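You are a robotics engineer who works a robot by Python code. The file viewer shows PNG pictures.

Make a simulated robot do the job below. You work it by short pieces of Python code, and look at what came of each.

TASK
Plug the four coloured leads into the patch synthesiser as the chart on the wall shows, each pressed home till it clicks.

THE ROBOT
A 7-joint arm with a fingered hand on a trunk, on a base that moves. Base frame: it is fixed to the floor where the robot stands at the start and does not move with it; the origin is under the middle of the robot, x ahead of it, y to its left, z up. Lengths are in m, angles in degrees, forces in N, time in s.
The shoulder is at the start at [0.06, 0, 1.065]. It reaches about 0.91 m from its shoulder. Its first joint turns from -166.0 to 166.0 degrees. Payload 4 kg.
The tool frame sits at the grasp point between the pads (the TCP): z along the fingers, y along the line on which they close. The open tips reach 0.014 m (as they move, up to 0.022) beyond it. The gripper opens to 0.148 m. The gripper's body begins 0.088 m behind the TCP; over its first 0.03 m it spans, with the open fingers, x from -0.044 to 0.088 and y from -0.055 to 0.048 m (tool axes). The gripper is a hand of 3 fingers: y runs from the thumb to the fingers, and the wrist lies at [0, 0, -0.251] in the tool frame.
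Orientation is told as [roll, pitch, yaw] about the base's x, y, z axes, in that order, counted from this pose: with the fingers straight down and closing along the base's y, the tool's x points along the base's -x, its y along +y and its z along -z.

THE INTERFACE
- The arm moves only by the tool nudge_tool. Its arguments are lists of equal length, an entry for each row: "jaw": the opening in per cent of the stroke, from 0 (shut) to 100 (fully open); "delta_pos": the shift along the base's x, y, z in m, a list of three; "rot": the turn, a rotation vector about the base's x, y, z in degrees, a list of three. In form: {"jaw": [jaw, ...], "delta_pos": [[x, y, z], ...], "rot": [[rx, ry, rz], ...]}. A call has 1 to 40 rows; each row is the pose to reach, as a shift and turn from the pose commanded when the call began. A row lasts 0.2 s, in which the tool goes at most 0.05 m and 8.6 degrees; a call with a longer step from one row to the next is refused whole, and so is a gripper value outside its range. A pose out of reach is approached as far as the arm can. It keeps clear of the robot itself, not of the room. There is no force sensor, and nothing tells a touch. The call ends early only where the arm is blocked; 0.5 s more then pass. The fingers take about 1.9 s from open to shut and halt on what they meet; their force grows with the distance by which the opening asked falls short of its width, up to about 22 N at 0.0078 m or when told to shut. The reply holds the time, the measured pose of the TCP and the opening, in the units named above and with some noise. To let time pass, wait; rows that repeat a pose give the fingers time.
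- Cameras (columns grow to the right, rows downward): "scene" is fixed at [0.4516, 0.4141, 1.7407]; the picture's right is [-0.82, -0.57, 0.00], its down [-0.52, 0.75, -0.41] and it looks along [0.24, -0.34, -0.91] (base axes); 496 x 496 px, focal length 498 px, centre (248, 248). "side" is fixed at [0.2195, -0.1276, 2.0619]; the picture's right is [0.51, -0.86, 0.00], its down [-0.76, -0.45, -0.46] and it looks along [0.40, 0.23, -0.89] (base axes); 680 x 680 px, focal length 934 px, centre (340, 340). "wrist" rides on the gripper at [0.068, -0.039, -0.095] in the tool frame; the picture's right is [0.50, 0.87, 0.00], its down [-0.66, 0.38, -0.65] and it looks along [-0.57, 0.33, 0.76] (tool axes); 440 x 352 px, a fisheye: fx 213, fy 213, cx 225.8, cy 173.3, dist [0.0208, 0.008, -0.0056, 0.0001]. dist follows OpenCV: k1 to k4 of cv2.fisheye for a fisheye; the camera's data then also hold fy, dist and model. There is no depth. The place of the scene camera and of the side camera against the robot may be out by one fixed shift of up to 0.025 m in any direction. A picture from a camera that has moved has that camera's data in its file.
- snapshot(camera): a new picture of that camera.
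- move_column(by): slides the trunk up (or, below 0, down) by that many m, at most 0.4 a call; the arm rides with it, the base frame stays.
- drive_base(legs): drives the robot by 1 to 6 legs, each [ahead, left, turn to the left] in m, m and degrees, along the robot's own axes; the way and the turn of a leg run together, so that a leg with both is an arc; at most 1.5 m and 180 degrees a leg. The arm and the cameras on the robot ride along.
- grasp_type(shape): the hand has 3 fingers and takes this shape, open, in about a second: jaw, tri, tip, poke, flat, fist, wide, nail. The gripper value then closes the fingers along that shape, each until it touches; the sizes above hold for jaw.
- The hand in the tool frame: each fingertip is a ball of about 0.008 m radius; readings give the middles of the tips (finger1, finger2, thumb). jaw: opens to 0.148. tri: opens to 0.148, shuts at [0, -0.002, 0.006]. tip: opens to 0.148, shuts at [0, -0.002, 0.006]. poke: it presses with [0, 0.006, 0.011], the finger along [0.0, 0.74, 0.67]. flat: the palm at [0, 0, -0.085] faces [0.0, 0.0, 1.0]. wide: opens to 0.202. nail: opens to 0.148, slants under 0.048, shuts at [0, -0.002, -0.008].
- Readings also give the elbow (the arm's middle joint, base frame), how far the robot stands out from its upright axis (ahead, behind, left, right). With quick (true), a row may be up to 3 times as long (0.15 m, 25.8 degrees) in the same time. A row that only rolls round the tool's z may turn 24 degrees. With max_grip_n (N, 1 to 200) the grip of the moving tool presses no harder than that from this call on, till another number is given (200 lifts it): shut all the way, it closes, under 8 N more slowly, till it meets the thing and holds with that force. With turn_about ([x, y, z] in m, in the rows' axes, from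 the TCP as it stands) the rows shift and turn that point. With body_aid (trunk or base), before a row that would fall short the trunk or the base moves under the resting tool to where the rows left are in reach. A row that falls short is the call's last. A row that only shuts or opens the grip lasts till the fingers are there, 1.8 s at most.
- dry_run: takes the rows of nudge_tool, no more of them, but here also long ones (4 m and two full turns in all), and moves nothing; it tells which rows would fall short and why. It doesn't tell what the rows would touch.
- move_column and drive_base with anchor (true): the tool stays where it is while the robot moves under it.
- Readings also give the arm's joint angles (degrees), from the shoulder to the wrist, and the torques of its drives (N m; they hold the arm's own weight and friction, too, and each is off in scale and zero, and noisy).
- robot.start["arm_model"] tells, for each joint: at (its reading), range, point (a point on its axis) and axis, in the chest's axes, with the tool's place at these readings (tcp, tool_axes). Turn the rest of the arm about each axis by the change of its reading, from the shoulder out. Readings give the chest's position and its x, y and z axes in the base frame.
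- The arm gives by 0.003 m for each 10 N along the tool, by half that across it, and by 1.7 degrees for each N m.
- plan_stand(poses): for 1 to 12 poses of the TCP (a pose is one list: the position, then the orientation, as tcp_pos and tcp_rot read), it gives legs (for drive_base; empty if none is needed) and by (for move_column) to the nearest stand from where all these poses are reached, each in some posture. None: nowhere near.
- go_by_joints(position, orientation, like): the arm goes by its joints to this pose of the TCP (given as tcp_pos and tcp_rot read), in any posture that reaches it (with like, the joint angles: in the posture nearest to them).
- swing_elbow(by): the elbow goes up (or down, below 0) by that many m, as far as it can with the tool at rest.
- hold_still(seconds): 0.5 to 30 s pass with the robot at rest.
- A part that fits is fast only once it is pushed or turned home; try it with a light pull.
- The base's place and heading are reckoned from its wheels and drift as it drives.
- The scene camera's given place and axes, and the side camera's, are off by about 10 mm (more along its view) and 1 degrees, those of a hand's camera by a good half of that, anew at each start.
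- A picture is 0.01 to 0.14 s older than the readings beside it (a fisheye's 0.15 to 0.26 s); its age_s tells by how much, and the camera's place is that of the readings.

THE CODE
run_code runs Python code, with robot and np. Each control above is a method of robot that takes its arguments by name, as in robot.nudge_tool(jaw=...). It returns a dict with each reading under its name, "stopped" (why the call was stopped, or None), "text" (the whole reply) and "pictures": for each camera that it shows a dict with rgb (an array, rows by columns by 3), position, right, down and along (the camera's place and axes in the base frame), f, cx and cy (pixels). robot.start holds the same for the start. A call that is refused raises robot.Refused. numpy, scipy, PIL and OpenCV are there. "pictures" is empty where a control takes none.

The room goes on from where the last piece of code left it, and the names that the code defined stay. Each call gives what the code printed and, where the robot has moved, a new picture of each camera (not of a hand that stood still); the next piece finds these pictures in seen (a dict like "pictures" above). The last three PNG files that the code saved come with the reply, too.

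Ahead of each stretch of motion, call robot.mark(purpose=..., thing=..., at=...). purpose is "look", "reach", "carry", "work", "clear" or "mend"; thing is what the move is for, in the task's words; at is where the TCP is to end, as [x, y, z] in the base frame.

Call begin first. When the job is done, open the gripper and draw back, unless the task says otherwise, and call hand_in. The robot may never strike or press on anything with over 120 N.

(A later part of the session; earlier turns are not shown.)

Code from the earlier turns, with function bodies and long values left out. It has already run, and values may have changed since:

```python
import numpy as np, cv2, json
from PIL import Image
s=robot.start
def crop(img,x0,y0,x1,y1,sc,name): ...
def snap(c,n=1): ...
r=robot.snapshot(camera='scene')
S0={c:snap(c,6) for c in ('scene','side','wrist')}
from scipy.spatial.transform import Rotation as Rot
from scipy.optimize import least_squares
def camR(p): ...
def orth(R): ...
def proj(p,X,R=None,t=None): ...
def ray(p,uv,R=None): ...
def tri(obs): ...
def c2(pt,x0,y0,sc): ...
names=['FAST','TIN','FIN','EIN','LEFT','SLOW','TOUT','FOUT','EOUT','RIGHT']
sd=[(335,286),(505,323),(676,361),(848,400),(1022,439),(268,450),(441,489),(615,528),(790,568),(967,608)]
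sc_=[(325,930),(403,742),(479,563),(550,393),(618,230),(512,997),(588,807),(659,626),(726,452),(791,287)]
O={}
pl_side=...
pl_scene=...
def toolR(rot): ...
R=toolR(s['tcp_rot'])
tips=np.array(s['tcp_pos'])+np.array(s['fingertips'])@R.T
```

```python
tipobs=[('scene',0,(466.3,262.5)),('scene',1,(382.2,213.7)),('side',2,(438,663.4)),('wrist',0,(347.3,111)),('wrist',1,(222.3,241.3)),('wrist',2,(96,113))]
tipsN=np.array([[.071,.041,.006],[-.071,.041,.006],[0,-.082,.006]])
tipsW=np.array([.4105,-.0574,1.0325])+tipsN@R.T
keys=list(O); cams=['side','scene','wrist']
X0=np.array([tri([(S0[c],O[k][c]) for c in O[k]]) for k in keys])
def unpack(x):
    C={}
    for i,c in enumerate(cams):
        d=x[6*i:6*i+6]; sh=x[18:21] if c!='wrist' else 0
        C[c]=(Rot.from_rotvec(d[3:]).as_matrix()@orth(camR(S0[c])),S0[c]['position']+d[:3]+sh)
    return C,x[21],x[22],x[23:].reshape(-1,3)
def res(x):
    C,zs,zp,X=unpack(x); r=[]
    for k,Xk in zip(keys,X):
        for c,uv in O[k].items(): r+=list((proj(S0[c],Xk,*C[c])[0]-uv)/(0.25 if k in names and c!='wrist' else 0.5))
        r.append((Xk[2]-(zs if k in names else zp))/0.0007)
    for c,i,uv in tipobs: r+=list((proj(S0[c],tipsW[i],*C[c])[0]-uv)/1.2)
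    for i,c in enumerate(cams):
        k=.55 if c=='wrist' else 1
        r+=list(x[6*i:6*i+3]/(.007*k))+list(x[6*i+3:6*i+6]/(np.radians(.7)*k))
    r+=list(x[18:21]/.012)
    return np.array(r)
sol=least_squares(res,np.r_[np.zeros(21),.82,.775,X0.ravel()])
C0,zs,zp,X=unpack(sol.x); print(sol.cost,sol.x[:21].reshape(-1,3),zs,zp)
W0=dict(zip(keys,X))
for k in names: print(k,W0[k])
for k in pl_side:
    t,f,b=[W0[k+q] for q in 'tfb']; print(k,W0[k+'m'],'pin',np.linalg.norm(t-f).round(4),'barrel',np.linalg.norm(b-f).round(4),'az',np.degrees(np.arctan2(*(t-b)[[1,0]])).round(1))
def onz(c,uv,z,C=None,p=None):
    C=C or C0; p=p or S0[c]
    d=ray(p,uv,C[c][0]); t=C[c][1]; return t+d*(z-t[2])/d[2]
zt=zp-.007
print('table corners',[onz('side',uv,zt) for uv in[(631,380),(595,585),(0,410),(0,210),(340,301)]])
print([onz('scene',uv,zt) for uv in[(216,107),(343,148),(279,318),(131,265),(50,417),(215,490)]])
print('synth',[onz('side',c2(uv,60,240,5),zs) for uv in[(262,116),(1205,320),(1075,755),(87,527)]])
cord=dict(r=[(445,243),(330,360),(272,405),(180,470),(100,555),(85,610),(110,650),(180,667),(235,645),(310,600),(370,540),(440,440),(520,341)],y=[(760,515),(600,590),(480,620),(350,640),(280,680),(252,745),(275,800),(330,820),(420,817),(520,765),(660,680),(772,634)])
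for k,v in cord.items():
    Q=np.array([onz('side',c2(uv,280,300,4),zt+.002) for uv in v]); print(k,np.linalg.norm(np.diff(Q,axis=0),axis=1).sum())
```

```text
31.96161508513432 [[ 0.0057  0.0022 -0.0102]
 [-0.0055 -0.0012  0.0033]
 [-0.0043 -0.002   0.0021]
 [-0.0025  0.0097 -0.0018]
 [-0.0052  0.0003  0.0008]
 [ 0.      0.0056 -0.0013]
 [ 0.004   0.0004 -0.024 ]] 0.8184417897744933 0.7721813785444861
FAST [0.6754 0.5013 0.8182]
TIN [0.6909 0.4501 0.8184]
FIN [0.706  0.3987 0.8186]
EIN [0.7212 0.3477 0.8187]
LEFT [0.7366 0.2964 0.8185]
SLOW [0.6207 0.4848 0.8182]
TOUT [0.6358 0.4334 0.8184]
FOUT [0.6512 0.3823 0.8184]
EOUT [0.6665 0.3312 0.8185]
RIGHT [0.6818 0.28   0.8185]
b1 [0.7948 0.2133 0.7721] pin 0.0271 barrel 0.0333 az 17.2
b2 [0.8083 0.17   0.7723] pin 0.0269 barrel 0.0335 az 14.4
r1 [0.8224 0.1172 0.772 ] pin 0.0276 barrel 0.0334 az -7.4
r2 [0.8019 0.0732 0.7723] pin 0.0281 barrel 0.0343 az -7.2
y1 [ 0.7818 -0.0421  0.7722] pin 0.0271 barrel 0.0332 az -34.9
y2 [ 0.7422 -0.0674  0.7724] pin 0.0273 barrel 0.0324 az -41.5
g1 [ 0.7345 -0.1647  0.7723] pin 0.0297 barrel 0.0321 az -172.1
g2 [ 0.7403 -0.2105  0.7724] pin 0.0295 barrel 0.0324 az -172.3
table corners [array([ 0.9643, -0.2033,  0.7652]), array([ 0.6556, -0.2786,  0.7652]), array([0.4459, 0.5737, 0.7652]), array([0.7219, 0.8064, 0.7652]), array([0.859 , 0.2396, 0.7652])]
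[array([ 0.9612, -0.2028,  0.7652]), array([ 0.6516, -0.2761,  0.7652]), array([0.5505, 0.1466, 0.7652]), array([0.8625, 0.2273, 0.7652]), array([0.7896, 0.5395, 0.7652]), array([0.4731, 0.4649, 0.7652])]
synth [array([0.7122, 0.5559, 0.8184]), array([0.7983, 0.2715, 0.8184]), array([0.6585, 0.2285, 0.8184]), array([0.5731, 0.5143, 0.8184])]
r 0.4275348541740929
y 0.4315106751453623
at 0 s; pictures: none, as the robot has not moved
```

```python
AM=robot.start['arm_model']
q0=np.array(AM['at']);PT=np.array(AM['point']);AX=np.array(AM['axis']);AX/=np.linalg.norm(AX,axis=1)[:,None];RG=np.array(AM['range'])
def fk(q,chest=np.array([0,0,1.0655])):
    Rm=np.eye(3);t=np.zeros(3);pts=[]
    for i in range(7):
        pts.append(Rm@PT[i]+t+chest)
        Ri=Rot.from_rotvec(AX[i]*np.radians(q[i]-q0[i])).as_matrix()
        t=t+Rm@(PT[i]-Ri@PT[i]);Rm=Rm@Ri
    return Rm@np.array(AM['tcp'])+t+chest,Rm@orth(np.array(AM['tool_axes']).T),np.array(pts)
def ik(p,Rt,qs,chest,w=.002):
    def f(q):
        a,b,_=fk(q,chest); return np.r_[(a-p)*100,Rot.from_matrix(b@Rt.T).as_rotvec()*20,(q-qs)*w]
    so=least_squares(f,np.clip(qs,RG[:,0]+.1,RG[:,1]-.1),bounds=(RG[:,0],RG[:,1]))
    return so.x,np.linalg.norm(f(so.x)[:6])
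def Rz(a): return Rot.from_euler('z',a,degrees=True).as_matrix()
def Rx(a): return Rot.from_euler('x',a,degrees=True).as_matrix()
def Ry(a): return Rot.from_euler('y',a,degrees=True).as_matrix()
D0=np.diag([-1.,1,-1])
TOP={'thumb':-90.,'f1':150.}
def handR(psi,lean,top='thumb'):
    # top finger at azimuth psi; lean>0: wrist leans toward psi, <0: away from it
    return Rz(psi)@Ry(lean)@Rz(-TOP[top])@D0
def rpy(Rm): return Rot.from_matrix(Rm@D0).as_euler('xyz',degrees=True)
cand={'r2':(W0['r2m'],-7,-50),'r1':(W0['r1m'],-40,-45),'b2':(W0['b2m'],14,-50),'b1':(W0['b1m'],17,-50),'y1':(W0['y1m'],-35,-50),'g1':(W0['g1m'],-172,-30),'drag':(np.array([.75,0,.772]),-75,-45)}
for k in('SLOW','TIN','FOUT','LEFT'):
    cand[k+'_front']=(W0[k]+[0,0,.03],-150,35); cand[k+'_right']=(W0[k]+[0,0,.03],-100,35)
for base in([.16,0],[.18,.06]):
    chest=np.array([*base,1.0655]); print(base)
    for top in TOP:
        for k,(p,psi,l) in cand.items():
            az=np.degrees(np.arctan2(p[1]-base[1],p[0]-base[0]-.06))
            best=None
            for j7 in(-120,0,120):
                q,e=ik(p,handR(psi,l,top),np.array([-az,20,0,100,0,50,j7]),chest)
                sc=e*1000+abs(q[2])+abs(q[4])*.3
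                if best is None or sc<best[0]: best=(sc,q,e)
            print(top,k,best[1].round(0),round(best[2],3))
```

```text
[0.16, 0]
thumb r2 [ -9.  53.   6. 113.  29. -39. 166.] 0.002
thumb r1 [-35.  62. -12.  86. -65.  34. -54.] 0.001
thumb b2 [ -5.  55.  15. 109.  12. -35. 160.] 0.002
thumb b1 [-11.  55.  13. 109.  14. -35. 161.] 0.002
thumb y1 [-14.  54.  -6. 112.  56. -37. 168.] 0.002
thumb g1 [ 12.  84.  -3.  26.  -8.  98. -21.] 0.013
thumb drag [-25.  60.  -8.  88. -52.  51. -44.] 0.001
thumb SLOW_front [-62.  45.  -8.  96. -52.  13.  76.] 0.001
thumb SLOW_right [-36.  47.   9.  93.  49.  20. -83.] 0.001
thumb TIN_front [-47.  47.   0.  91. -51.  13.  65.] 0.001
thumb TIN_right [-30.  51.   7.  83.  44.  28. -83.] 0.001
thumb FOUT_front [-59.  39. -17. 110.  10.  -2.   8.] 0.002
thumb FOUT_right [-19.  43.  15. 102.  52.  21. -98.] 0.002
thumb LEFT_front [-30.  39.   0. 107.  -0.  -1.  -0.] 0.001
thumb LEFT_right [-10.  48.  11.  91.  44.  34. -99.] 0.001
f1 r2 [ -9.  53.   6. 113.  29. -39.  46.] 0.002
f1 r1 [ -32.   61.   -9.   86.  -69.   37. -172.] 0.001
f1 b2 [ -5.  55.  15. 109.  12. -35.  40.] 0.002
f1 b1 [-11.  55.  13. 109.  14. -35.  41.] 0.002
f1 y1 [-14.  54.  -6. 112.  56. -37.  48.] 0.002
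f1 g1 [  12.   84.   -3.   26.   -8.   98. -141.] 0.013
f1 drag [ -25.   60.   -8.   88.  -52.   51. -164.] 0.001
f1 SLOW_front [-62.  45.  -8.  96. -52.  13. -44.] 0.001
f1 SLOW_right [-36.  47.   9.  93.  49.  20. 157.] 0.001
f1 TIN_front [-47.  47.   0.  91. -51.  13. -55.] 0.001
f1 TIN_right [-30.  51.   7.  83.  44.  28. 157.] 0.001
f1 FOUT_front [ -59.   39.  -17.  110.   10.   -2. -112.] 0.002
f1 FOUT_right [-19.  43.  15. 102.  52.  21. 142.] 0.002
f1 LEFT_front [ -30.   39.    0.  107.   -0.   -1. -120.] 0.001
f1 LEFT_right [-10.  48.  11.  91.  44.  34. 141.] 0.001
[0.18, 0.06]
thumb r2 [  4.  52.  10. 119.  19. -43. 166.] 0.002
thumb r1 [-20.  56.   2.  97.  90. -39. 141.] 0.003
thumb b2 [ -22.   53.  -14.  117.  -12.  -40. -163.] 0.002
thumb b1 [ -28.   53.  -15.  117.  -10.  -41. -162.] 0.002
thumb y1 [ -2.  52.  -1. 117.  43. -41. 171.] 0.002
thumb g1 [ 18.  82.  -3.  30. -10.  95. -25.] 0.009
thumb drag [-20.  57.  -9.  97. -60.  45. -39.] 0.001
thumb SLOW_front [-55.  38.  -1. 111.  87. -13. -66.] 0.003
thumb SLOW_right [-23.  42.  20. 106.  53.  14. -95.] 0.003
thumb TIN_front [-56.  41. -15. 106.   9.   0.   9.] 0.001
thumb TIN_right [-21.  45.  12.  97.  49.  24. -95.] 0.001
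thumb FOUT_front [-51.  33. -11. 123.  10.  -9.   3.] 0.002
thumb FOUT_right [ -29.   37.   -5.  113. -103.  -32.   57.] 0.002
thumb LEFT_front [-18.  35.   6. 117.  -5.  -7.  -2.] 0.001
thumb LEFT_right [  -2.   43.   13.  100.   47.   34. -109.] 0.001
f1 r2 [  4.  52.  10. 119.  19. -43.  46.] 0.002
f1 r1 [-20.  56.   2.  97.  90. -39.  21.] 0.003
f1 b2 [-22.  53. -14. 117. -12. -40.  77.] 0.002
f1 b1 [-28.  53. -15. 117. -10. -41.  78.] 0.002
f1 y1 [ -2.  52.  -1. 117.  43. -41.  51.] 0.002
f1 g1 [  18.   82.   -3.   30.  -10.   95. -145.] 0.009
f1 drag [ -20.   57.   -9.   97.  -60.   45. -159.] 0.001
f1 SLOW_front [ -74.   41.  -25.  111.   14.    0. -105.] 0.002
f1 SLOW_right [-23.  42.  20. 106.  53.  14. 145.] 0.003
f1 TIN_front [ -56.   41.  -15.  106.    9.    0. -111.] 0.001
f1 TIN_right [-21.  45.  12.  97.  49.  24. 145.] 0.001
f1 FOUT_front [ -51.   33.  -11.  123.   10.   -9. -117.] 0.002
f1 FOUT_right [ -29.   37.   -5.  113. -103.  -32.  -63.] 0.002
f1 LEFT_front [ -18.   35.    6.  117.   -5.   -7. -122.] 0.001
f1 LEFT_right [ -2.  43.  13. 100.  47.  34. 131.] 0.001
at 0 s; pictures: none, as the robot has not moved
```

```python
for base,h in(([.17,-.02],.74),([.2,-.03],.70)):
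    chest=np.array([*base,h]); print(base,h)
    for top in TOP:
        for k,(p,psi,l) in cand.items():
            az=np.degrees(np.arctan2(p[1]-base[1],p[0]-base[0]-.06))
            best=None
            for j7 in(-120,0,120):
                q,e=ik(p,handR(psi,l,top),np.array([-az,10,0,90,0,50,j7]),chest)
                sc=e*1000+abs(q[2])+abs(q[4])*.3
                if best is None or sc<best[0]: best=(sc,q,e)
            print(top,k,best[1].round(0),round(best[2],3),fk(best[1],chest)[2][3].round(2))
```

```text
[0.17, -0.02] 0.74
thumb r2 [ -23.   11.   -7.  109.  -54.   21. -112.] 0.004 [0.32 0.02 1.06]
thumb r1 [-27.  30.   2.  77. -49.  63. -91.] 0.002 [0.41 0.07 1.01]
thumb b2 [ -17.   14.    3.  105.  -26.   12. -151.] 0.001 [0.34 0.02 1.06]
thumb b1 [ -25.   14.    0.  104.  -29.   13. -147.] 0.001 [0.34 0.03 1.06]
thumb y1 [-15.  12.  -2. 108. -61.  40. -90.] 0.003 [0.33 0.01 1.06]
thumb g1 [  5.  50. -18.  36.  -0. 115. -28.] 2.987 [ 0.51 -0.06  0.93]
thumb drag [-21.  29.   2.  80. -46.  82. -71.] 0.001 [0.41 0.05 1.02]
thumb SLOW_front [-65.  27. -10.  65. -12.  58.  31.] 0.001 [0.31 0.14 1.02]
thumb SLOW_right [-49.  28.  -7.  62.  26.  62. -43.] 0.002 [0.36 0.12 1.02]
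thumb TIN_front [-54.  30.  -8.  60.  -8.  57.  21.] 0.001 [0.35 0.14 1.01]
thumb TIN_right [-38.  36.  -2.  50.  26.  70. -47.] 0.003 [0.41 0.12 0.99]
thumb FOUT_front [-51.  14.  -4.  83. -12.  50.  23.] 0.001 [0.31 0.07 1.06]
thumb FOUT_right [-37.  20.  -5.  75.  30.  63. -56.] 0.001 [0.35 0.07 1.04]
thumb LEFT_front [-33.  16.  -1.  80.  -2.  49.   3.] 0.0 [0.34 0.05 1.05]
thumb LEFT_right [-20.  28.  -1.  63.  32.  73. -65.] 0.002 [0.41 0.05 1.02]
f1 r2 [-23.  11.  -7. 109. -54.  21. 128.] 0.004 [0.32 0.02 1.06]
f1 r1 [-39.  31. -15.  77. -39.  59. 144.] 0.001 [0.4  0.1  1.01]
f1 b2 [-17.  14.   3. 105. -26.  12.  89.] 0.001 [0.34 0.02 1.06]
f1 b1 [-25.  14.   0. 104. -29.  13.  93.] 0.001 [0.34 0.03 1.06]
f1 y1 [-15.  12.  -2. 108. -61.  40. 150.] 0.003 [0.33 0.01 1.06]
f1 g1 [   5.   50.  -18.   36.   -0.  115. -148.] 2.987 [ 0.51 -0.06  0.93]
f1 drag [-32.  29. -15.  80. -39.  78. 164.] 0.001 [0.4  0.08 1.02]
f1 SLOW_front [-65.  27. -10.  65. -12.  58. -89.] 0.001 [0.31 0.14 1.02]
f1 SLOW_right [ -37.   29.   12.   62.   14.   61. -157.] 0.001 [0.38 0.1  1.02]
f1 TIN_front [-54.  30.  -8.  60.  -8.  57. -99.] 0.001 [0.35 0.14 1.01]
f1 TIN_right [ -30.   36.   15.   50.   14.   68. -162.] 0.002 [0.42 0.1  0.99]
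f1 FOUT_front [-51.  14.  -4.  83. -12.  50. -97.] 0.001 [0.31 0.07 1.06]
f1 FOUT_right [ -25.   20.   12.   75.   23.   61. -172.] 0.001 [0.36 0.05 1.04]
f1 LEFT_front [ -33.   16.   -1.   80.   -2.   49. -117.] 0.0 [0.34 0.05 1.05]
f1 LEFT_right [-27.  28. -11.  63.  37.  75. 172.] 0.003 [0.4  0.06 1.02]
[0.2, -0.03] 0.7
thumb r2 [ -19.    5.    1.  110.  -49.   28. -117.] 0.002 [ 0.32 -0.01  1.03]
thumb r1 [-29.  25.   4.  78. -48.  68. -93.] 0.002 [0.41 0.06 0.99]
thumb b2 [ -20.    8.    3.  106.  -24.   18. -152.] 0.001 [0.34 0.   1.03]
thumb b1 [ -27.    9.    2.  105.  -27.   19. -147.] 0.001 [0.34 0.01 1.03]
thumb y1 [-11.   5.   4. 109. -57.  45. -95.] 0.002 [ 0.33 -0.01  1.03]
thumb g1 [  2.  42. -21.  44.  -0. 115. -29.] 2.992 [ 0.51 -0.05  0.93]
thumb drag [-21.  23.   4.  82. -46.  87. -72.] 0.001 [0.41 0.03 1.  ]
thumb SLOW_front [-68.  27. -10.  57. -13.  66.  32.] 0.001 [0.34 0.14 0.98]
thumb SLOW_right [-42.  27.  10.  57.  13.  66. -32.] 0.001 [0.39 0.1  0.98]
thumb TIN_front [-57.  29.  -8.  54.  -9.  65.  23.] 0.002 [0.37 0.13 0.98]
thumb TIN_right [-41.  34.  -3.  46.  25.  74. -42.] 0.003 [0.42 0.11 0.96]
thumb FOUT_front [-55.  13.  -4.  78. -14.  57.  26.] 0.001 [0.32 0.06 1.02]
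thumb FOUT_right [-41.  17.  -6.  72.  28.  67. -50.] 0.001 [0.36 0.05 1.01]
thumb LEFT_front [-37.  13.  -1.  78.  -4.  55.   7.] 0.0 [0.35 0.04 1.02]
thumb LEFT_right [-24.  24.  -2.  62.  31.  76. -61.] 0.002 [0.41 0.04 0.99]
f1 r2 [-19.   5.   1. 110. -49.  28. 123.] 0.002 [ 0.32 -0.01  1.03]
f1 r1 [-39.  26. -11.  78. -41.  65. 144.] 0.001 [0.4  0.08 0.99]
f1 b2 [-20.   8.   3. 106. -24.  18.  88.] 0.001 [0.34 0.   1.03]
f1 b1 [-27.   9.   2. 105. -27.  19.  93.] 0.001 [0.34 0.01 1.03]
f1 y1 [-15.   5.  -0. 109. -57.  45. 145.] 0.005 [ 0.32 -0.01  1.03]
f1 g1 [   2.   42.  -21.   44.   -0.  115. -149.] 2.992 [ 0.51 -0.05  0.93]
f1 drag [-32.  23. -10.  82. -41.  84. 165.] 0.001 [0.4  0.05 1.  ]
f1 SLOW_front [-68.  27. -10.  57. -13.  66. -88.] 0.001 [0.34 0.14 0.98]
f1 SLOW_right [ -42.   27.   10.   57.   13.   66. -152.] 0.001 [0.39 0.1  0.98]
f1 TIN_front [-57.  29.  -8.  54.  -9.  65. -97.] 0.002 [0.37 0.13 0.98]
f1 TIN_right [ -34.   34.   13.   46.   13.   72. -158.] 0.002 [0.44 0.1  0.96]
f1 FOUT_front [-55.  13.  -4.  78. -14.  57. -94.] 0.001 [0.32 0.06 1.02]
f1 FOUT_right [ -30.   17.    9.   72.   22.   66. -167.] 0.001 [0.37 0.04 1.01]
f1 LEFT_front [ -37.   13.   -1.   78.   -4.   55. -113.] 0.0 [0.35 0.04 1.02]
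f1 LEFT_right [  -3.   26.   32.   62.   13.   72. -172.] 0.002 [ 0.43 -0.    0.99]
at 0 s; pictures: none, as the robot has not moved
```

```python
pp=[robot.snapshot(camera='wrist')['pictures']['wrist'] for i in range(6)]
for p in pp: print(p['position'],p['right'],p['along'],p['age_s'],np.abs(p['rgb'].astype(int)-pp[0]['rgb']).mean())
print(np.array(s['tcp_pos']), (pp[0]['position']-np.array(s['tcp_pos']))@R, R.T@camR(pp[0]))
print([m for m in dir(robot) if not m.startswith('_')])
d=robot.dry_run(jaw=[100],delta_pos=[[.09,.15,0]],rot=[list(Rot.from_matrix(handR(-7,-50)@R.T).as_rotvec(degrees=True))]); print(d['text'])
```

```text
[ 0.3428 -0.0963  1.1269] [-0.4982  0.867  -0.0006] [ 0.567   0.3253 -0.7567] 0.189 0.0
[ 0.3428 -0.0963  1.1269] [-0.4982  0.867  -0.0006] [ 0.567   0.3253 -0.7567] 0.189 4.637398846418733
[ 0.3428 -0.0963  1.1269] [-0.4982  0.867  -0.0006] [ 0.567   0.3253 -0.7567] 0.189 1.4794851928374655
[ 0.3428 -0.0963  1.1269] [-0.4982  0.867  -0.0006] [ 0.567   0.3253 -0.7567] 0.189 1.269686208677686
[ 0.3428 -0.0963  1.1269] [-0.4982  0.867  -0.0006] [ 0.567   0.3253 -0.7567] 0.189 1.0063769800275482
[ 0.3428 -0.0963  1.1269] [-0.4982  0.867  -0.0006] [ 0.567   0.3253 -0.7567] 0.189 4.559179149449036
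[ 0.41   -0.0574  1.0322] [ 0.0672 -0.0389 -0.0947] [[ 0.4982 -0.656  -0.567 ]
 [ 0.867   0.3774  0.3253]
 [ 0.0006 -0.6536  0.7567]]
['Refused', 'start']
every row is in reach
fingertips at the last pose, as now bent (base frame): [[0.471, 0.025, 0.997], [0.488, 0.166, 0.997], [0.558, 0.086, 1.092]]
at 0 s; pictures: scene, wrist, side
```

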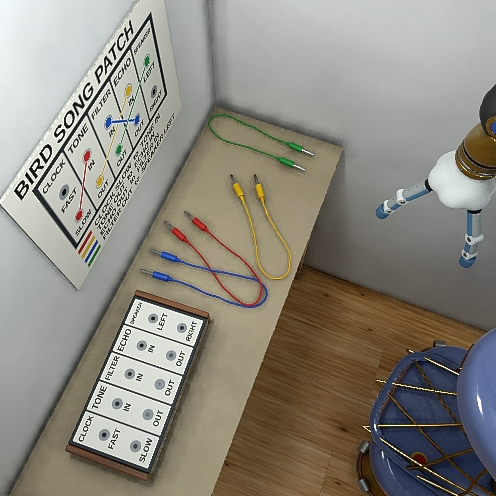

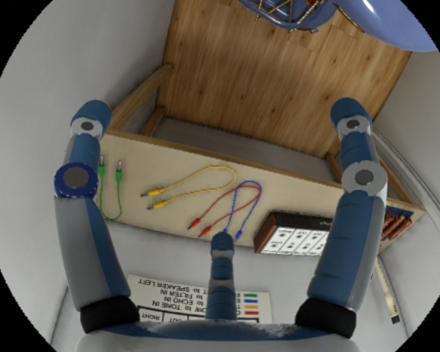

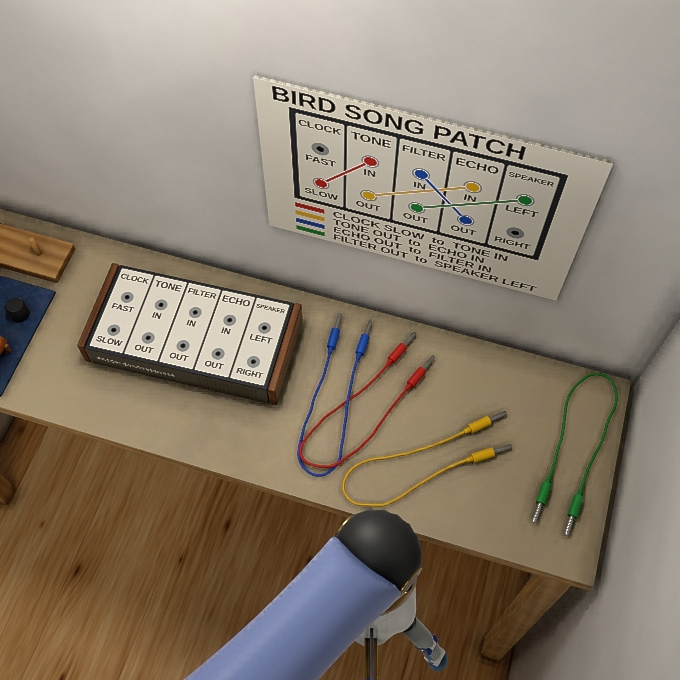

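```python
LOG=[]; ST={}
def note(r,show=True):
    ST['r']=r; LOG.append({k:v for k,v in r.items() if k not in('pictures','text')})
    if show:
        print('t',r['time_s'],'tcp',r['tcp_pos'],r['tcp_rot'],'w',r['width'],'stopped',r['stopped'])
        print(' tips',r['fingertips'],'\n q',r['joint angles'],'tau',r['joint torques'],'\n base',r['robot x, y, heading'],'chest',r['chest position'])
    return r
robot.mark(purpose='reach',thing='red lead',at=[0.74,0.08,0.85])
r=note(robot.drive_base(legs=[[0.2,0,0]]))
print(r['text'])
r=note(robot.move_column(by=-0.14))
r=note(robot.move_column(by=-0.22,anchor=True))
print(r['text'])
```

```text
t 2.1 tcp [0.616, -0.0586, 1.0314] [0.0, 0.0, -0.1] w 0.1481 stopped None
 tips [[0.0703, 0.0415, 0.0064], [-0.0715, 0.0407, 0.0067], [-0.0001, -0.081, 0.0065]] 
 q [9.7, 2.6, 0.5, 114.8, 0.0, 62.6, -99.2] tau [0.25, -8.66, 0.04, -5.82, 0.01, -0.1, 0.01] 
 base [0.2048, 0.0016, -0.4] chest [0.205, -0.0004, 1.0651]
time_s: 2.1
tcp_pos: [0.616, -0.0586, 1.0314]
tcp_rot: [0.0, 0.0, -0.1]
width: 0.1481
shape: jaw
fingertips: [[0.0703, 0.0415, 0.0064], [-0.0715, 0.0407, 0.0067], [-0.0001, -0.081, 0.0065]]
joint angles: [9.7, 2.6, 0.5, 114.8, 0.0, 62.6, -99.2]
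joint torques: [0.25, -8.66, 0.04, -5.82, 0.01, -0.1, 0.01]
elbow: [0.3152, -0.0106, 1.4016]
trunk travel left (down, up): [-0.5, 0.09]
robot x, y, heading: [0.2048, 0.0016, -0.4]
stands out: [0.493, 0.321, 0.328, 0.262]
chest position: [0.205, -0.0004, 1.0651]
chest axes: [[1.0, -0.0022, 0.0005], [0.0022, 1.0, 0.0], [-0.0005, 0.0, 1.0]]
t 4.3 tcp [0.6168, -0.0577, 0.8935] [0.0, 0.0, -0.1] w 0.1481 stopped None
 tips [[0.0703, 0.0415, 0.0064], [-0.0715, 0.0407, 0.0067], [-0.0001, -0.081, 0.0065]] 
 q [10.0, 2.6, 0.8, 114.8, -0.1, 62.6, -99.2] tau [0.33, -8.11, 0.07, -5.72, -0.02, -0.06, 0.02] 
 base [0.2045, 0.0016, -0.4] chest [0.2054, -0.0005, 0.9248]
t 8.0 tcp [0.617, -0.0583, 0.8934] [0.0, 0.0, -0.1] w 0.1481 stopped None
 tips [[0.0703, 0.0415, 0.0064], [-0.0715, 0.0407, 0.0067], [-0.0001, -0.081, 0.0065]] 
 q [10.1, 1.8, 0.9, 76.3, 0.0, 101.9, -99.2] tau [0.09, -8.56, 0.08, -5.75, -0.02, -0.06, 0.03] 
 base [0.2045, 0.0016, -0.4] chest [0.2054, -0.0004, 0.7057]
time_s: 8.0
tcp_pos: [0.617, -0.0583, 0.8934]
tcp_rot: [0.0, 0.0, -0.1]
width: 0.1481
shape: jaw
fingertips: [[0.0703, 0.0415, 0.0064], [-0.0715, 0.0407, 0.0067], [-0.0001, -0.081, 0.0065]]
joint angles: [10.1, 1.8, 0.9, 76.3, 0.0, 101.9, -99.2]
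joint torques: [0.09, -8.56, 0.08, -5.75, -0.02, -0.06, 0.03]
elbow: [0.3146, -0.0056, 1.0412]
trunk travel left (down, up): [-0.14, 0.45]
robot x, y, heading: [0.2045, 0.0016, -0.4]
stands out: [0.494, 0.321, 0.328, 0.262]
chest position: [0.2054, -0.0004, 0.7057]
chest axes: [[1.0, -0.0022, 0.0001], [0.0022, 1.0, 0.0], [-0.0001, 0.0, 1.0]]
at 8 s; pictures: scene, wrist, side
```

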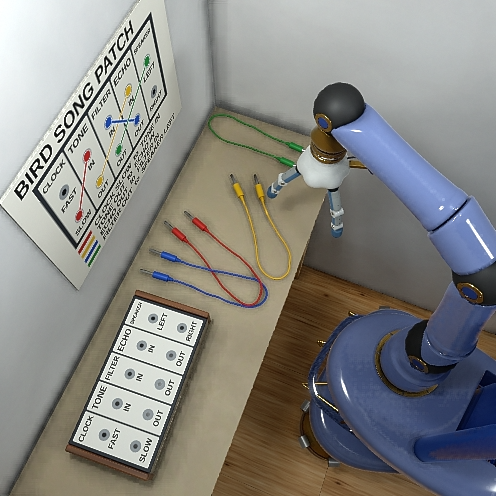

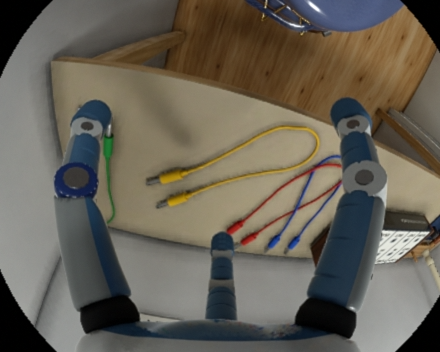

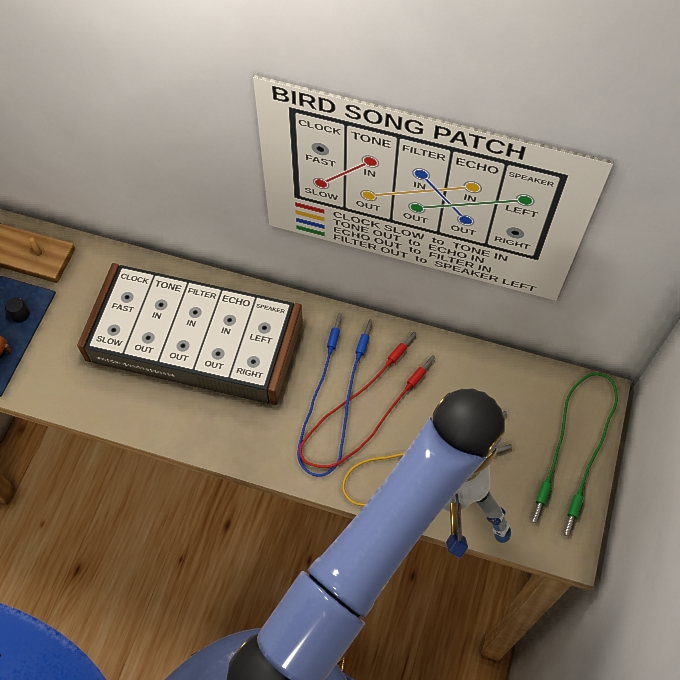

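```python
VIEWS={}
def view(name,n=4,cams=('wrist','scene','side')):
    V={c:snap(c,n) for c in cams}; V['r']={k:v for k,v in ST['r'].items() if k not in('pictures','text')}
    VIEWS[name]=V; return V
VIEWS['v0']=dict(S0,r={k:v for k,v in s.items() if k not in('pictures','text')})
V=view('v1',6)
p=V['wrist']; R1=toolR(V['r']['tcp_rot'])
print((p['position']-np.array(V['r']['tcp_pos']))@R1, R1.T@camR(p))
crop(p['rgb'],80,100,440,290,4,'a.png')
crop(V['scene']['rgb'],255,150,365,250,10,'b.png')
crop(V['side']['rgb'],430,460,530,570,10,'c.png')
```

```text
[ 0.0673 -0.0397 -0.0945] [[ 0.4998 -0.6563 -0.5651]
 [ 0.8661  0.3791  0.3256]
 [ 0.0006 -0.6522  0.758 ]]
at 8 s; pictures: a.png, b.png, c.png
```

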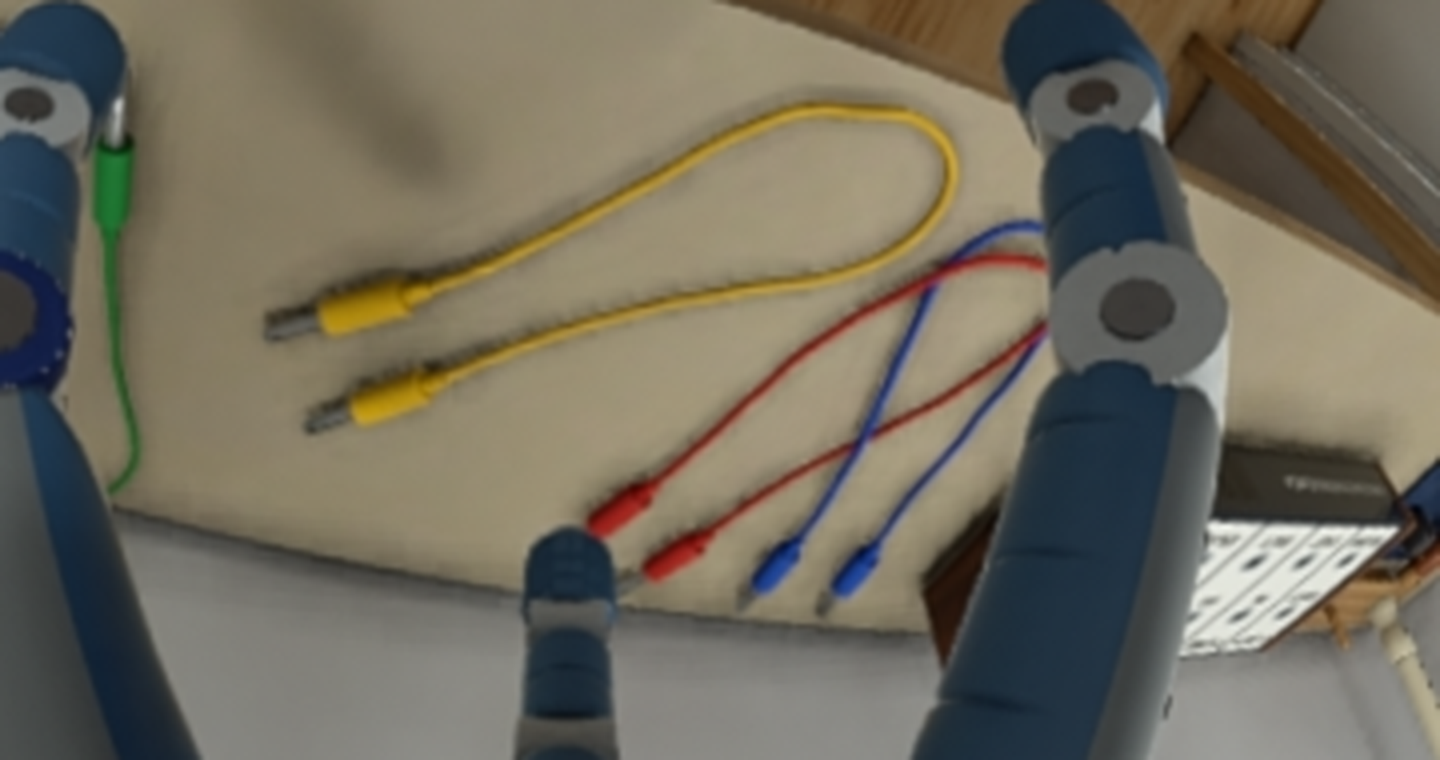

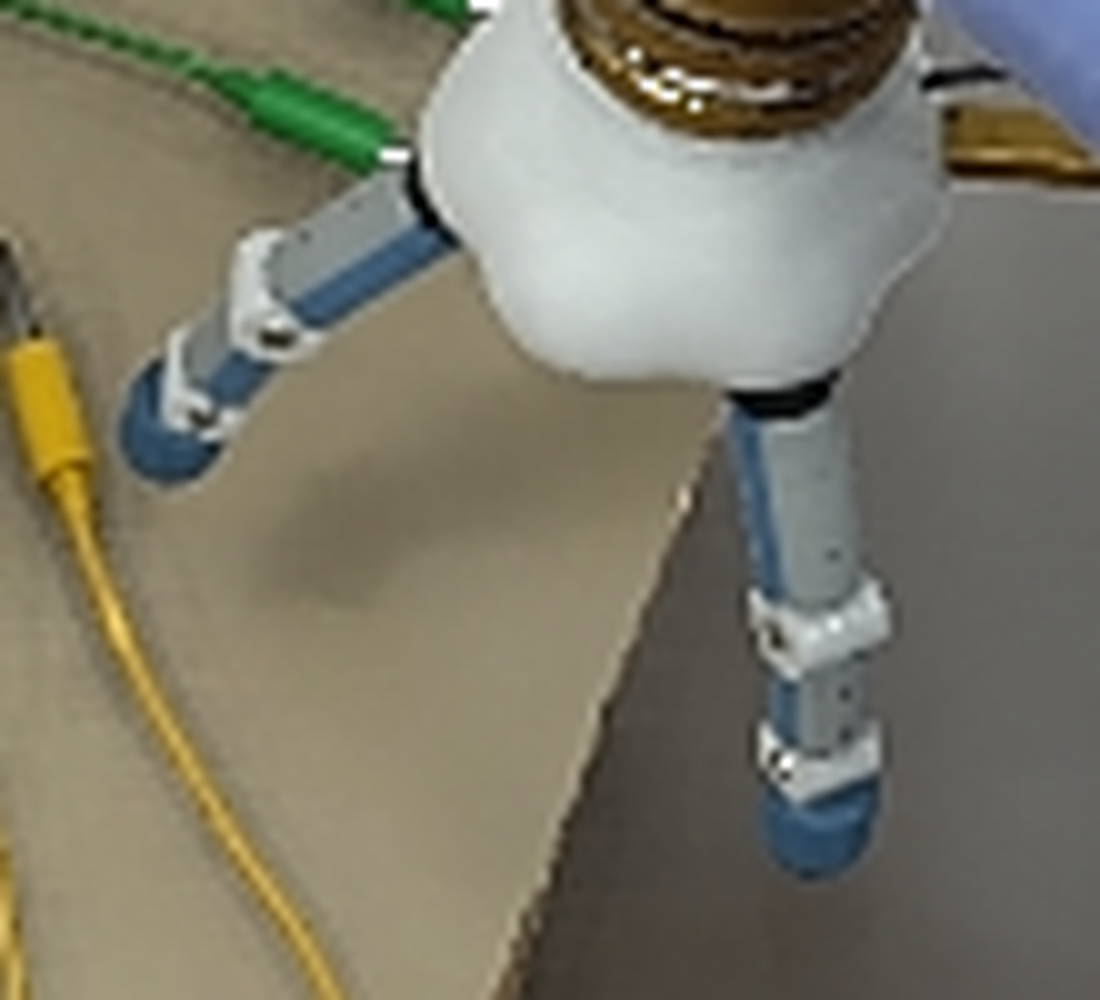

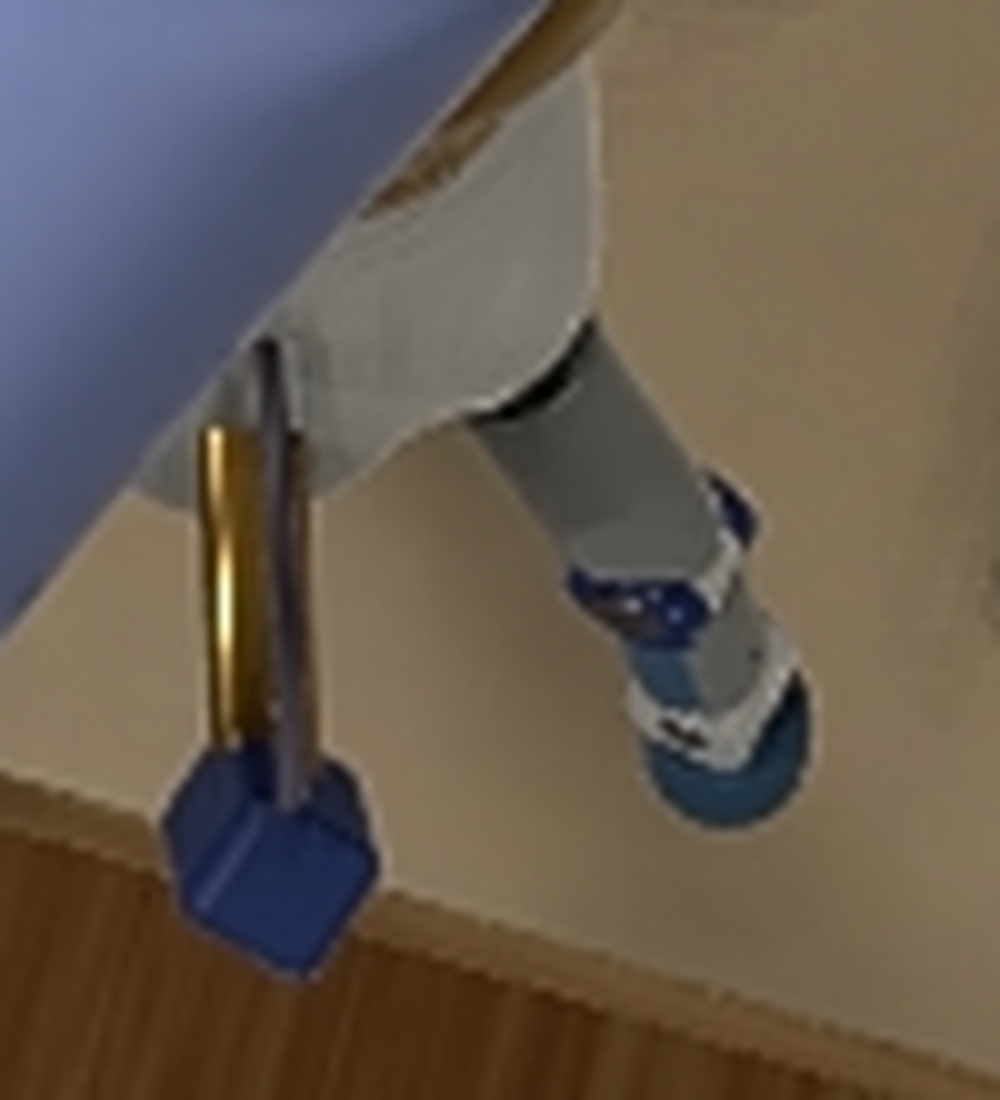

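```python
from scipy.spatial.transform import Slerp
from scipy.interpolate import PchipInterpolator
CMD={'p':np.array([0.6168,-0.0581,0.8934]),'R':toolR([0,0,-0.1]),'jaw':100.}
def rv(Ra,Rb): return Rot.from_matrix(Ra@Rb.T).as_rotvec(degrees=True)
def send(rows,dry=False,show=True,**kw):
    # rows: list of (p,R,jaw), absolute
    a=dict(jaw=[float(np.clip(j,0,100)) for _,_,j in rows],delta_pos=[[float(v) for v in p-CMD['p']] for p,_,_ in rows],rot=[[float(v) for v in rv(Rm,CMD['R'])] for _,Rm,_ in rows])
    if dry:
        d=robot.dry_run(**a); print(d['text']); return d
    r=robot.nudge_tool(**a,**kw)
    CMD.update(p=np.array(rows[-1][0],float),R=rows[-1][1],jaw=rows[-1][2])
    note(r,show)
    e=np.array(r['tcp_pos'])-CMD['p']; er=rv(toolR(r['tcp_rot']),CMD['R'])
    LOG[-1]['cmd']=dict(CMD)
    if show: print(' err mm',(e*1000).round(1),'deg',er.round(2))
    if r['stopped']: print(r['text'])
    return r
def sample(fn,vp=.035,vr=7.,ease=True,nmin=2):
    # fn(s)->(p,R,jaw) for s in 0..1; rows evenly spaced in effort, eased at both ends
    ss=np.linspace(0,1,201); Q=[fn(x) for x in ss]
    c=np.r_[0,np.cumsum([max(np.linalg.norm(b[0]-a[0])/vp,np.linalg.norm(rv(b[1],a[1]))/vr,abs(b[2]-a[2])/10.,1e-6) for a,b in zip(Q,Q[1:])])]
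    n=max(nmin,int(np.ceil(c[-1]))+(2 if ease else 0))
    w=np.ones(n)
    if ease and n>=5: w[[0,-1]]=.35; w[[1,-2]]=.75
    elif ease and n>=3: w[[0,-1]]=.5
    u=np.cumsum(w)/w.sum()*c[-1]
    return [fn(x) for x in np.interp(u,c,ss)]
def way(wps,**kw):
    # wps: list of (p,R,jaw) after the present command; smooth curve through them
    W=[(CMD['p'],CMD['R'],CMD['jaw'])]+[(np.array(p,float),Rm,j) for p,Rm,j in wps]
    d=np.r_[0,np.cumsum([max(np.linalg.norm(b[0]-a[0])/.035,np.linalg.norm(rv(b[1],a[1]))/7,abs(b[2]-a[2])/10,1e-3) for a,b in zip(W,W[1:])])]; d/=d[-1]
    fp=PchipInterpolator(d,np.array([w[0] for w in W])); sl=Slerp(d,Rot.from_matrix([w[1] for w in W])); 
    return sample(lambda x:(fp(min(x,1)),sl(min(x,1)).as_matrix(),float(np.interp(x,d,[w[2] for w in W]))),**kw)
def hd(az): return np.array([np.cos(np.radians(az)),np.sin(np.radians(az)),0])
PIN=np.array([0,.0088,.006])
Rg=handR(-7.2,-55); P0=W0['r2m']-.0085*hd(-7.2)
pre=P0-Rg@PIN-.04*hd(-7.2)+[0,0,.055]
rows=way([(pre,Rg,28)]); print(len(rows),pre)
d=send(rows,dry=True)
if 'every row is in reach' in d['text']:
    robot.mark(purpose='reach',thing='red lead',at=list(P0-Rg@PIN))
    send(rows); V=view('v2',6); crop(V['wrist']['rgb'],0,0,440,352,3,'a.png')
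```

```text
16 [0.7539 0.0793 0.8379]
every row is in reach
fingertips at the last pose, as now bent (base frame): [[0.726, 0.011, 0.8], [0.744, 0.152, 0.8], [0.805, 0.072, 0.901]]
t 11.8 tcp [0.7533, 0.0795, 0.8377] [-54.9, -0.1, 82.8] w 0.0394 stopped None
 tips [[0.021, 0.0117, 0.0044], [-0.0214, 0.0121, 0.0044], [0.0001, -0.0251, 0.0046]] 
 q [-3.1, -9.3, 15.4, 116.7, -44.0, 27.9, -122.2] tau [-0.04, -5.66, -0.22, -7.33, -0.32, -0.41, 0.01] 
 base [0.2045, 0.0016, -0.4] chest [0.2054, -0.0004, 0.7058]
 err mm [-0.6  0.2 -0.2] deg [0.11 0.09 0.  ]
at 12 s; pictures: scene, wrist, side, a.png
```

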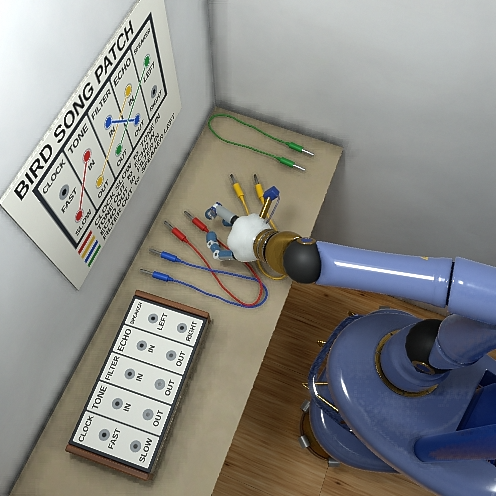

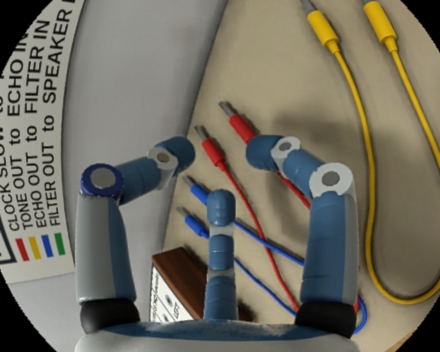

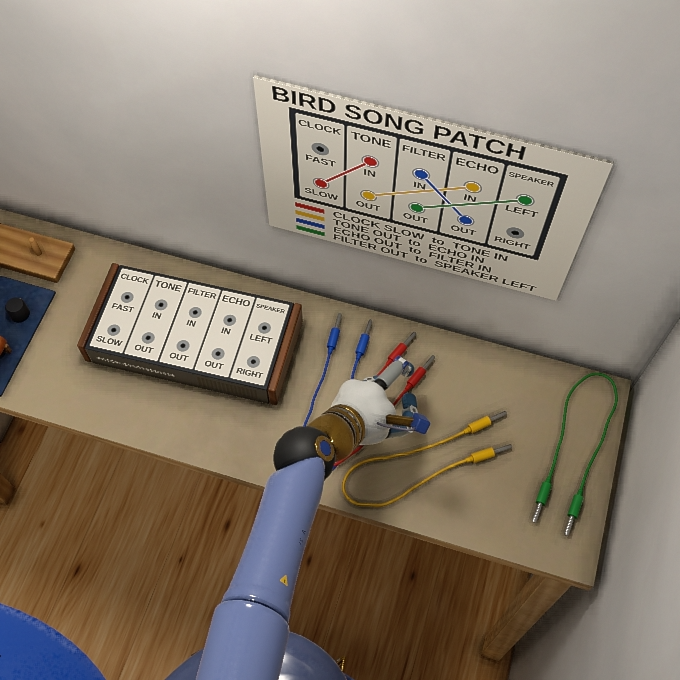

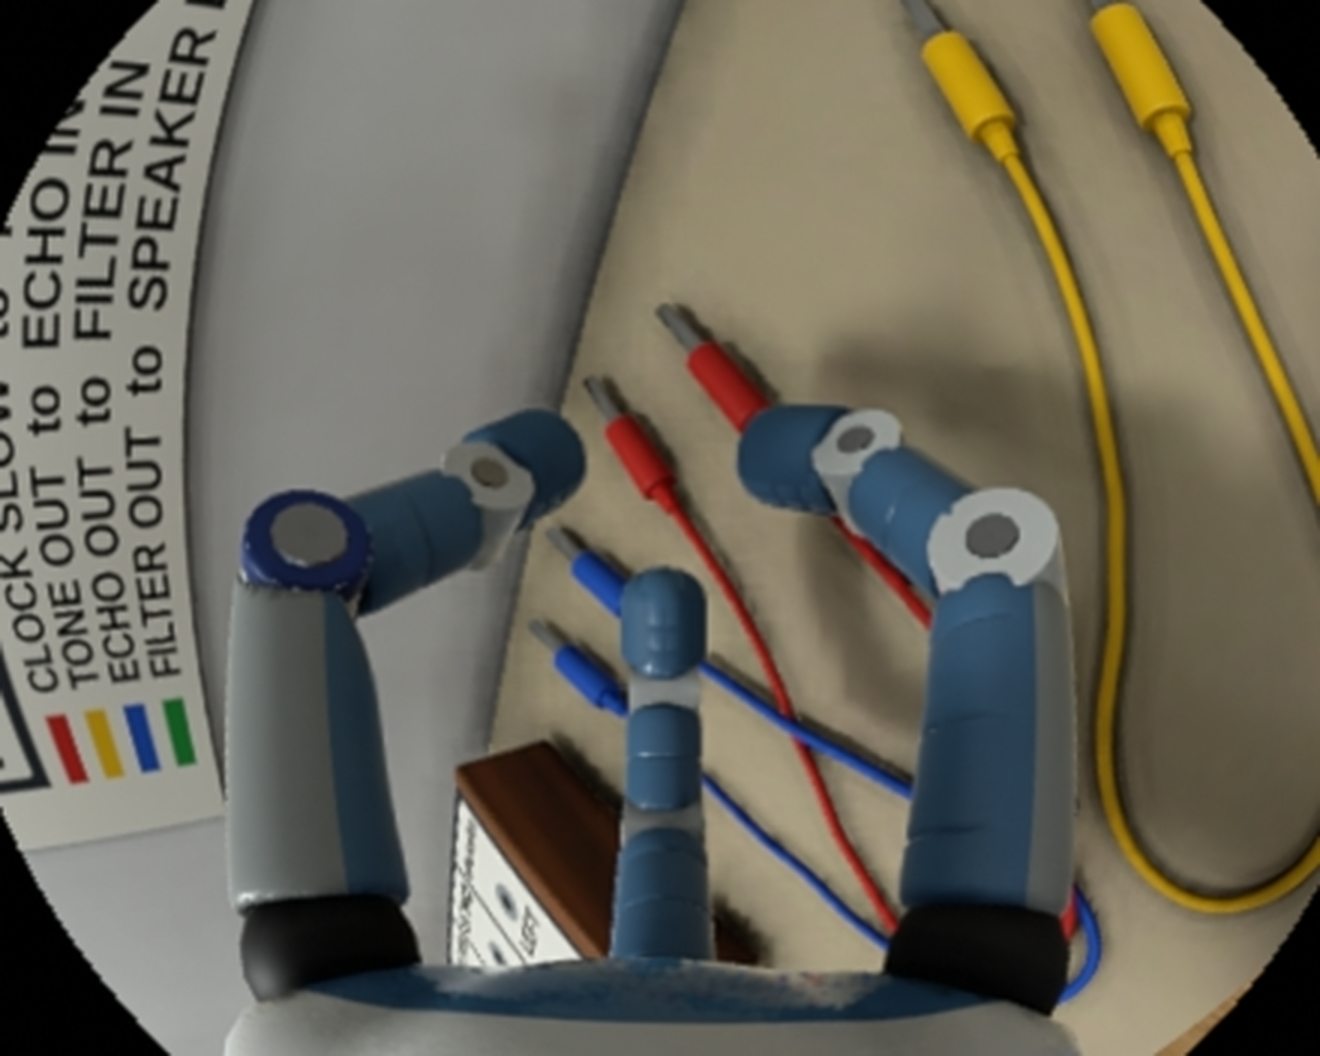

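```python
from PIL import ImageDraw
def zoom(img,x0,y0,x1,y1,sc,pts=None,lines=None,gamma=1.,grid=10):
    a=np.clip(img[y0:y1,x0:x1].astype(np.float32),0,255)
    a=255*(a/255)**gamma
    a=cv2.resize(a,None,fx=sc,fy=sc,interpolation=cv2.INTER_CUBIC)
    im=Image.fromarray(np.clip(a,0,255).astype(np.uint8)); d=ImageDraw.Draw(im)
    if grid:
        for x in range(-(-x0//grid)*grid,x1,grid): d.line([((x-x0)*sc,0),((x-x0)*sc,6)],fill=(255,255,0)); d.text(((x-x0)*sc+2,6),str(x),fill=(255,255,0))
        for y in range(-(-y0//grid)*grid,y1,grid): d.line([(0,(y-y0)*sc),(6,(y-y0)*sc)],fill=(255,255,0)); d.text((8,(y-y0)*sc-5),str(y),fill=(255,255,0))
    for q in (pts if pts is not None else []):
        X,Y=(q[0]-x0)*sc,(q[1]-y0)*sc; d.line([(X-5,Y),(X+5,Y)],fill=(0,255,255)); d.line([(X,Y-5),(X,Y+5)],fill=(0,255,255))
    for L in (lines or []):
        d.line([((q[0]-x0)*sc,(q[1]-y0)*sc) for q in L],fill=(0,255,255))
    return im
im=V['wrist']['f32']
zoom(im,140,90,310,250,8,gamma=.8).save('a.png')
zoom(im,290,0,410,60,10,gamma=.8).save('b.png')
zoom(VIEWS['v1']['wrist']['f32'],135,160,310,260,8,gamma=.8).save('c.png')
p=V['wrist']; R2=toolR(V['r']['tcp_rot'])
print((p['position']-np.array(V['r']['tcp_pos']))@R2, R2.T@camR(p))
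```

```text
[ 0.0675 -0.039  -0.0947] [[ 0.5007 -0.6556 -0.5653]
 [ 0.8657  0.3785  0.3279]
 [-0.0011 -0.6535  0.757 ]]
at 12 s; pictures: a.png, b.png, c.png
```

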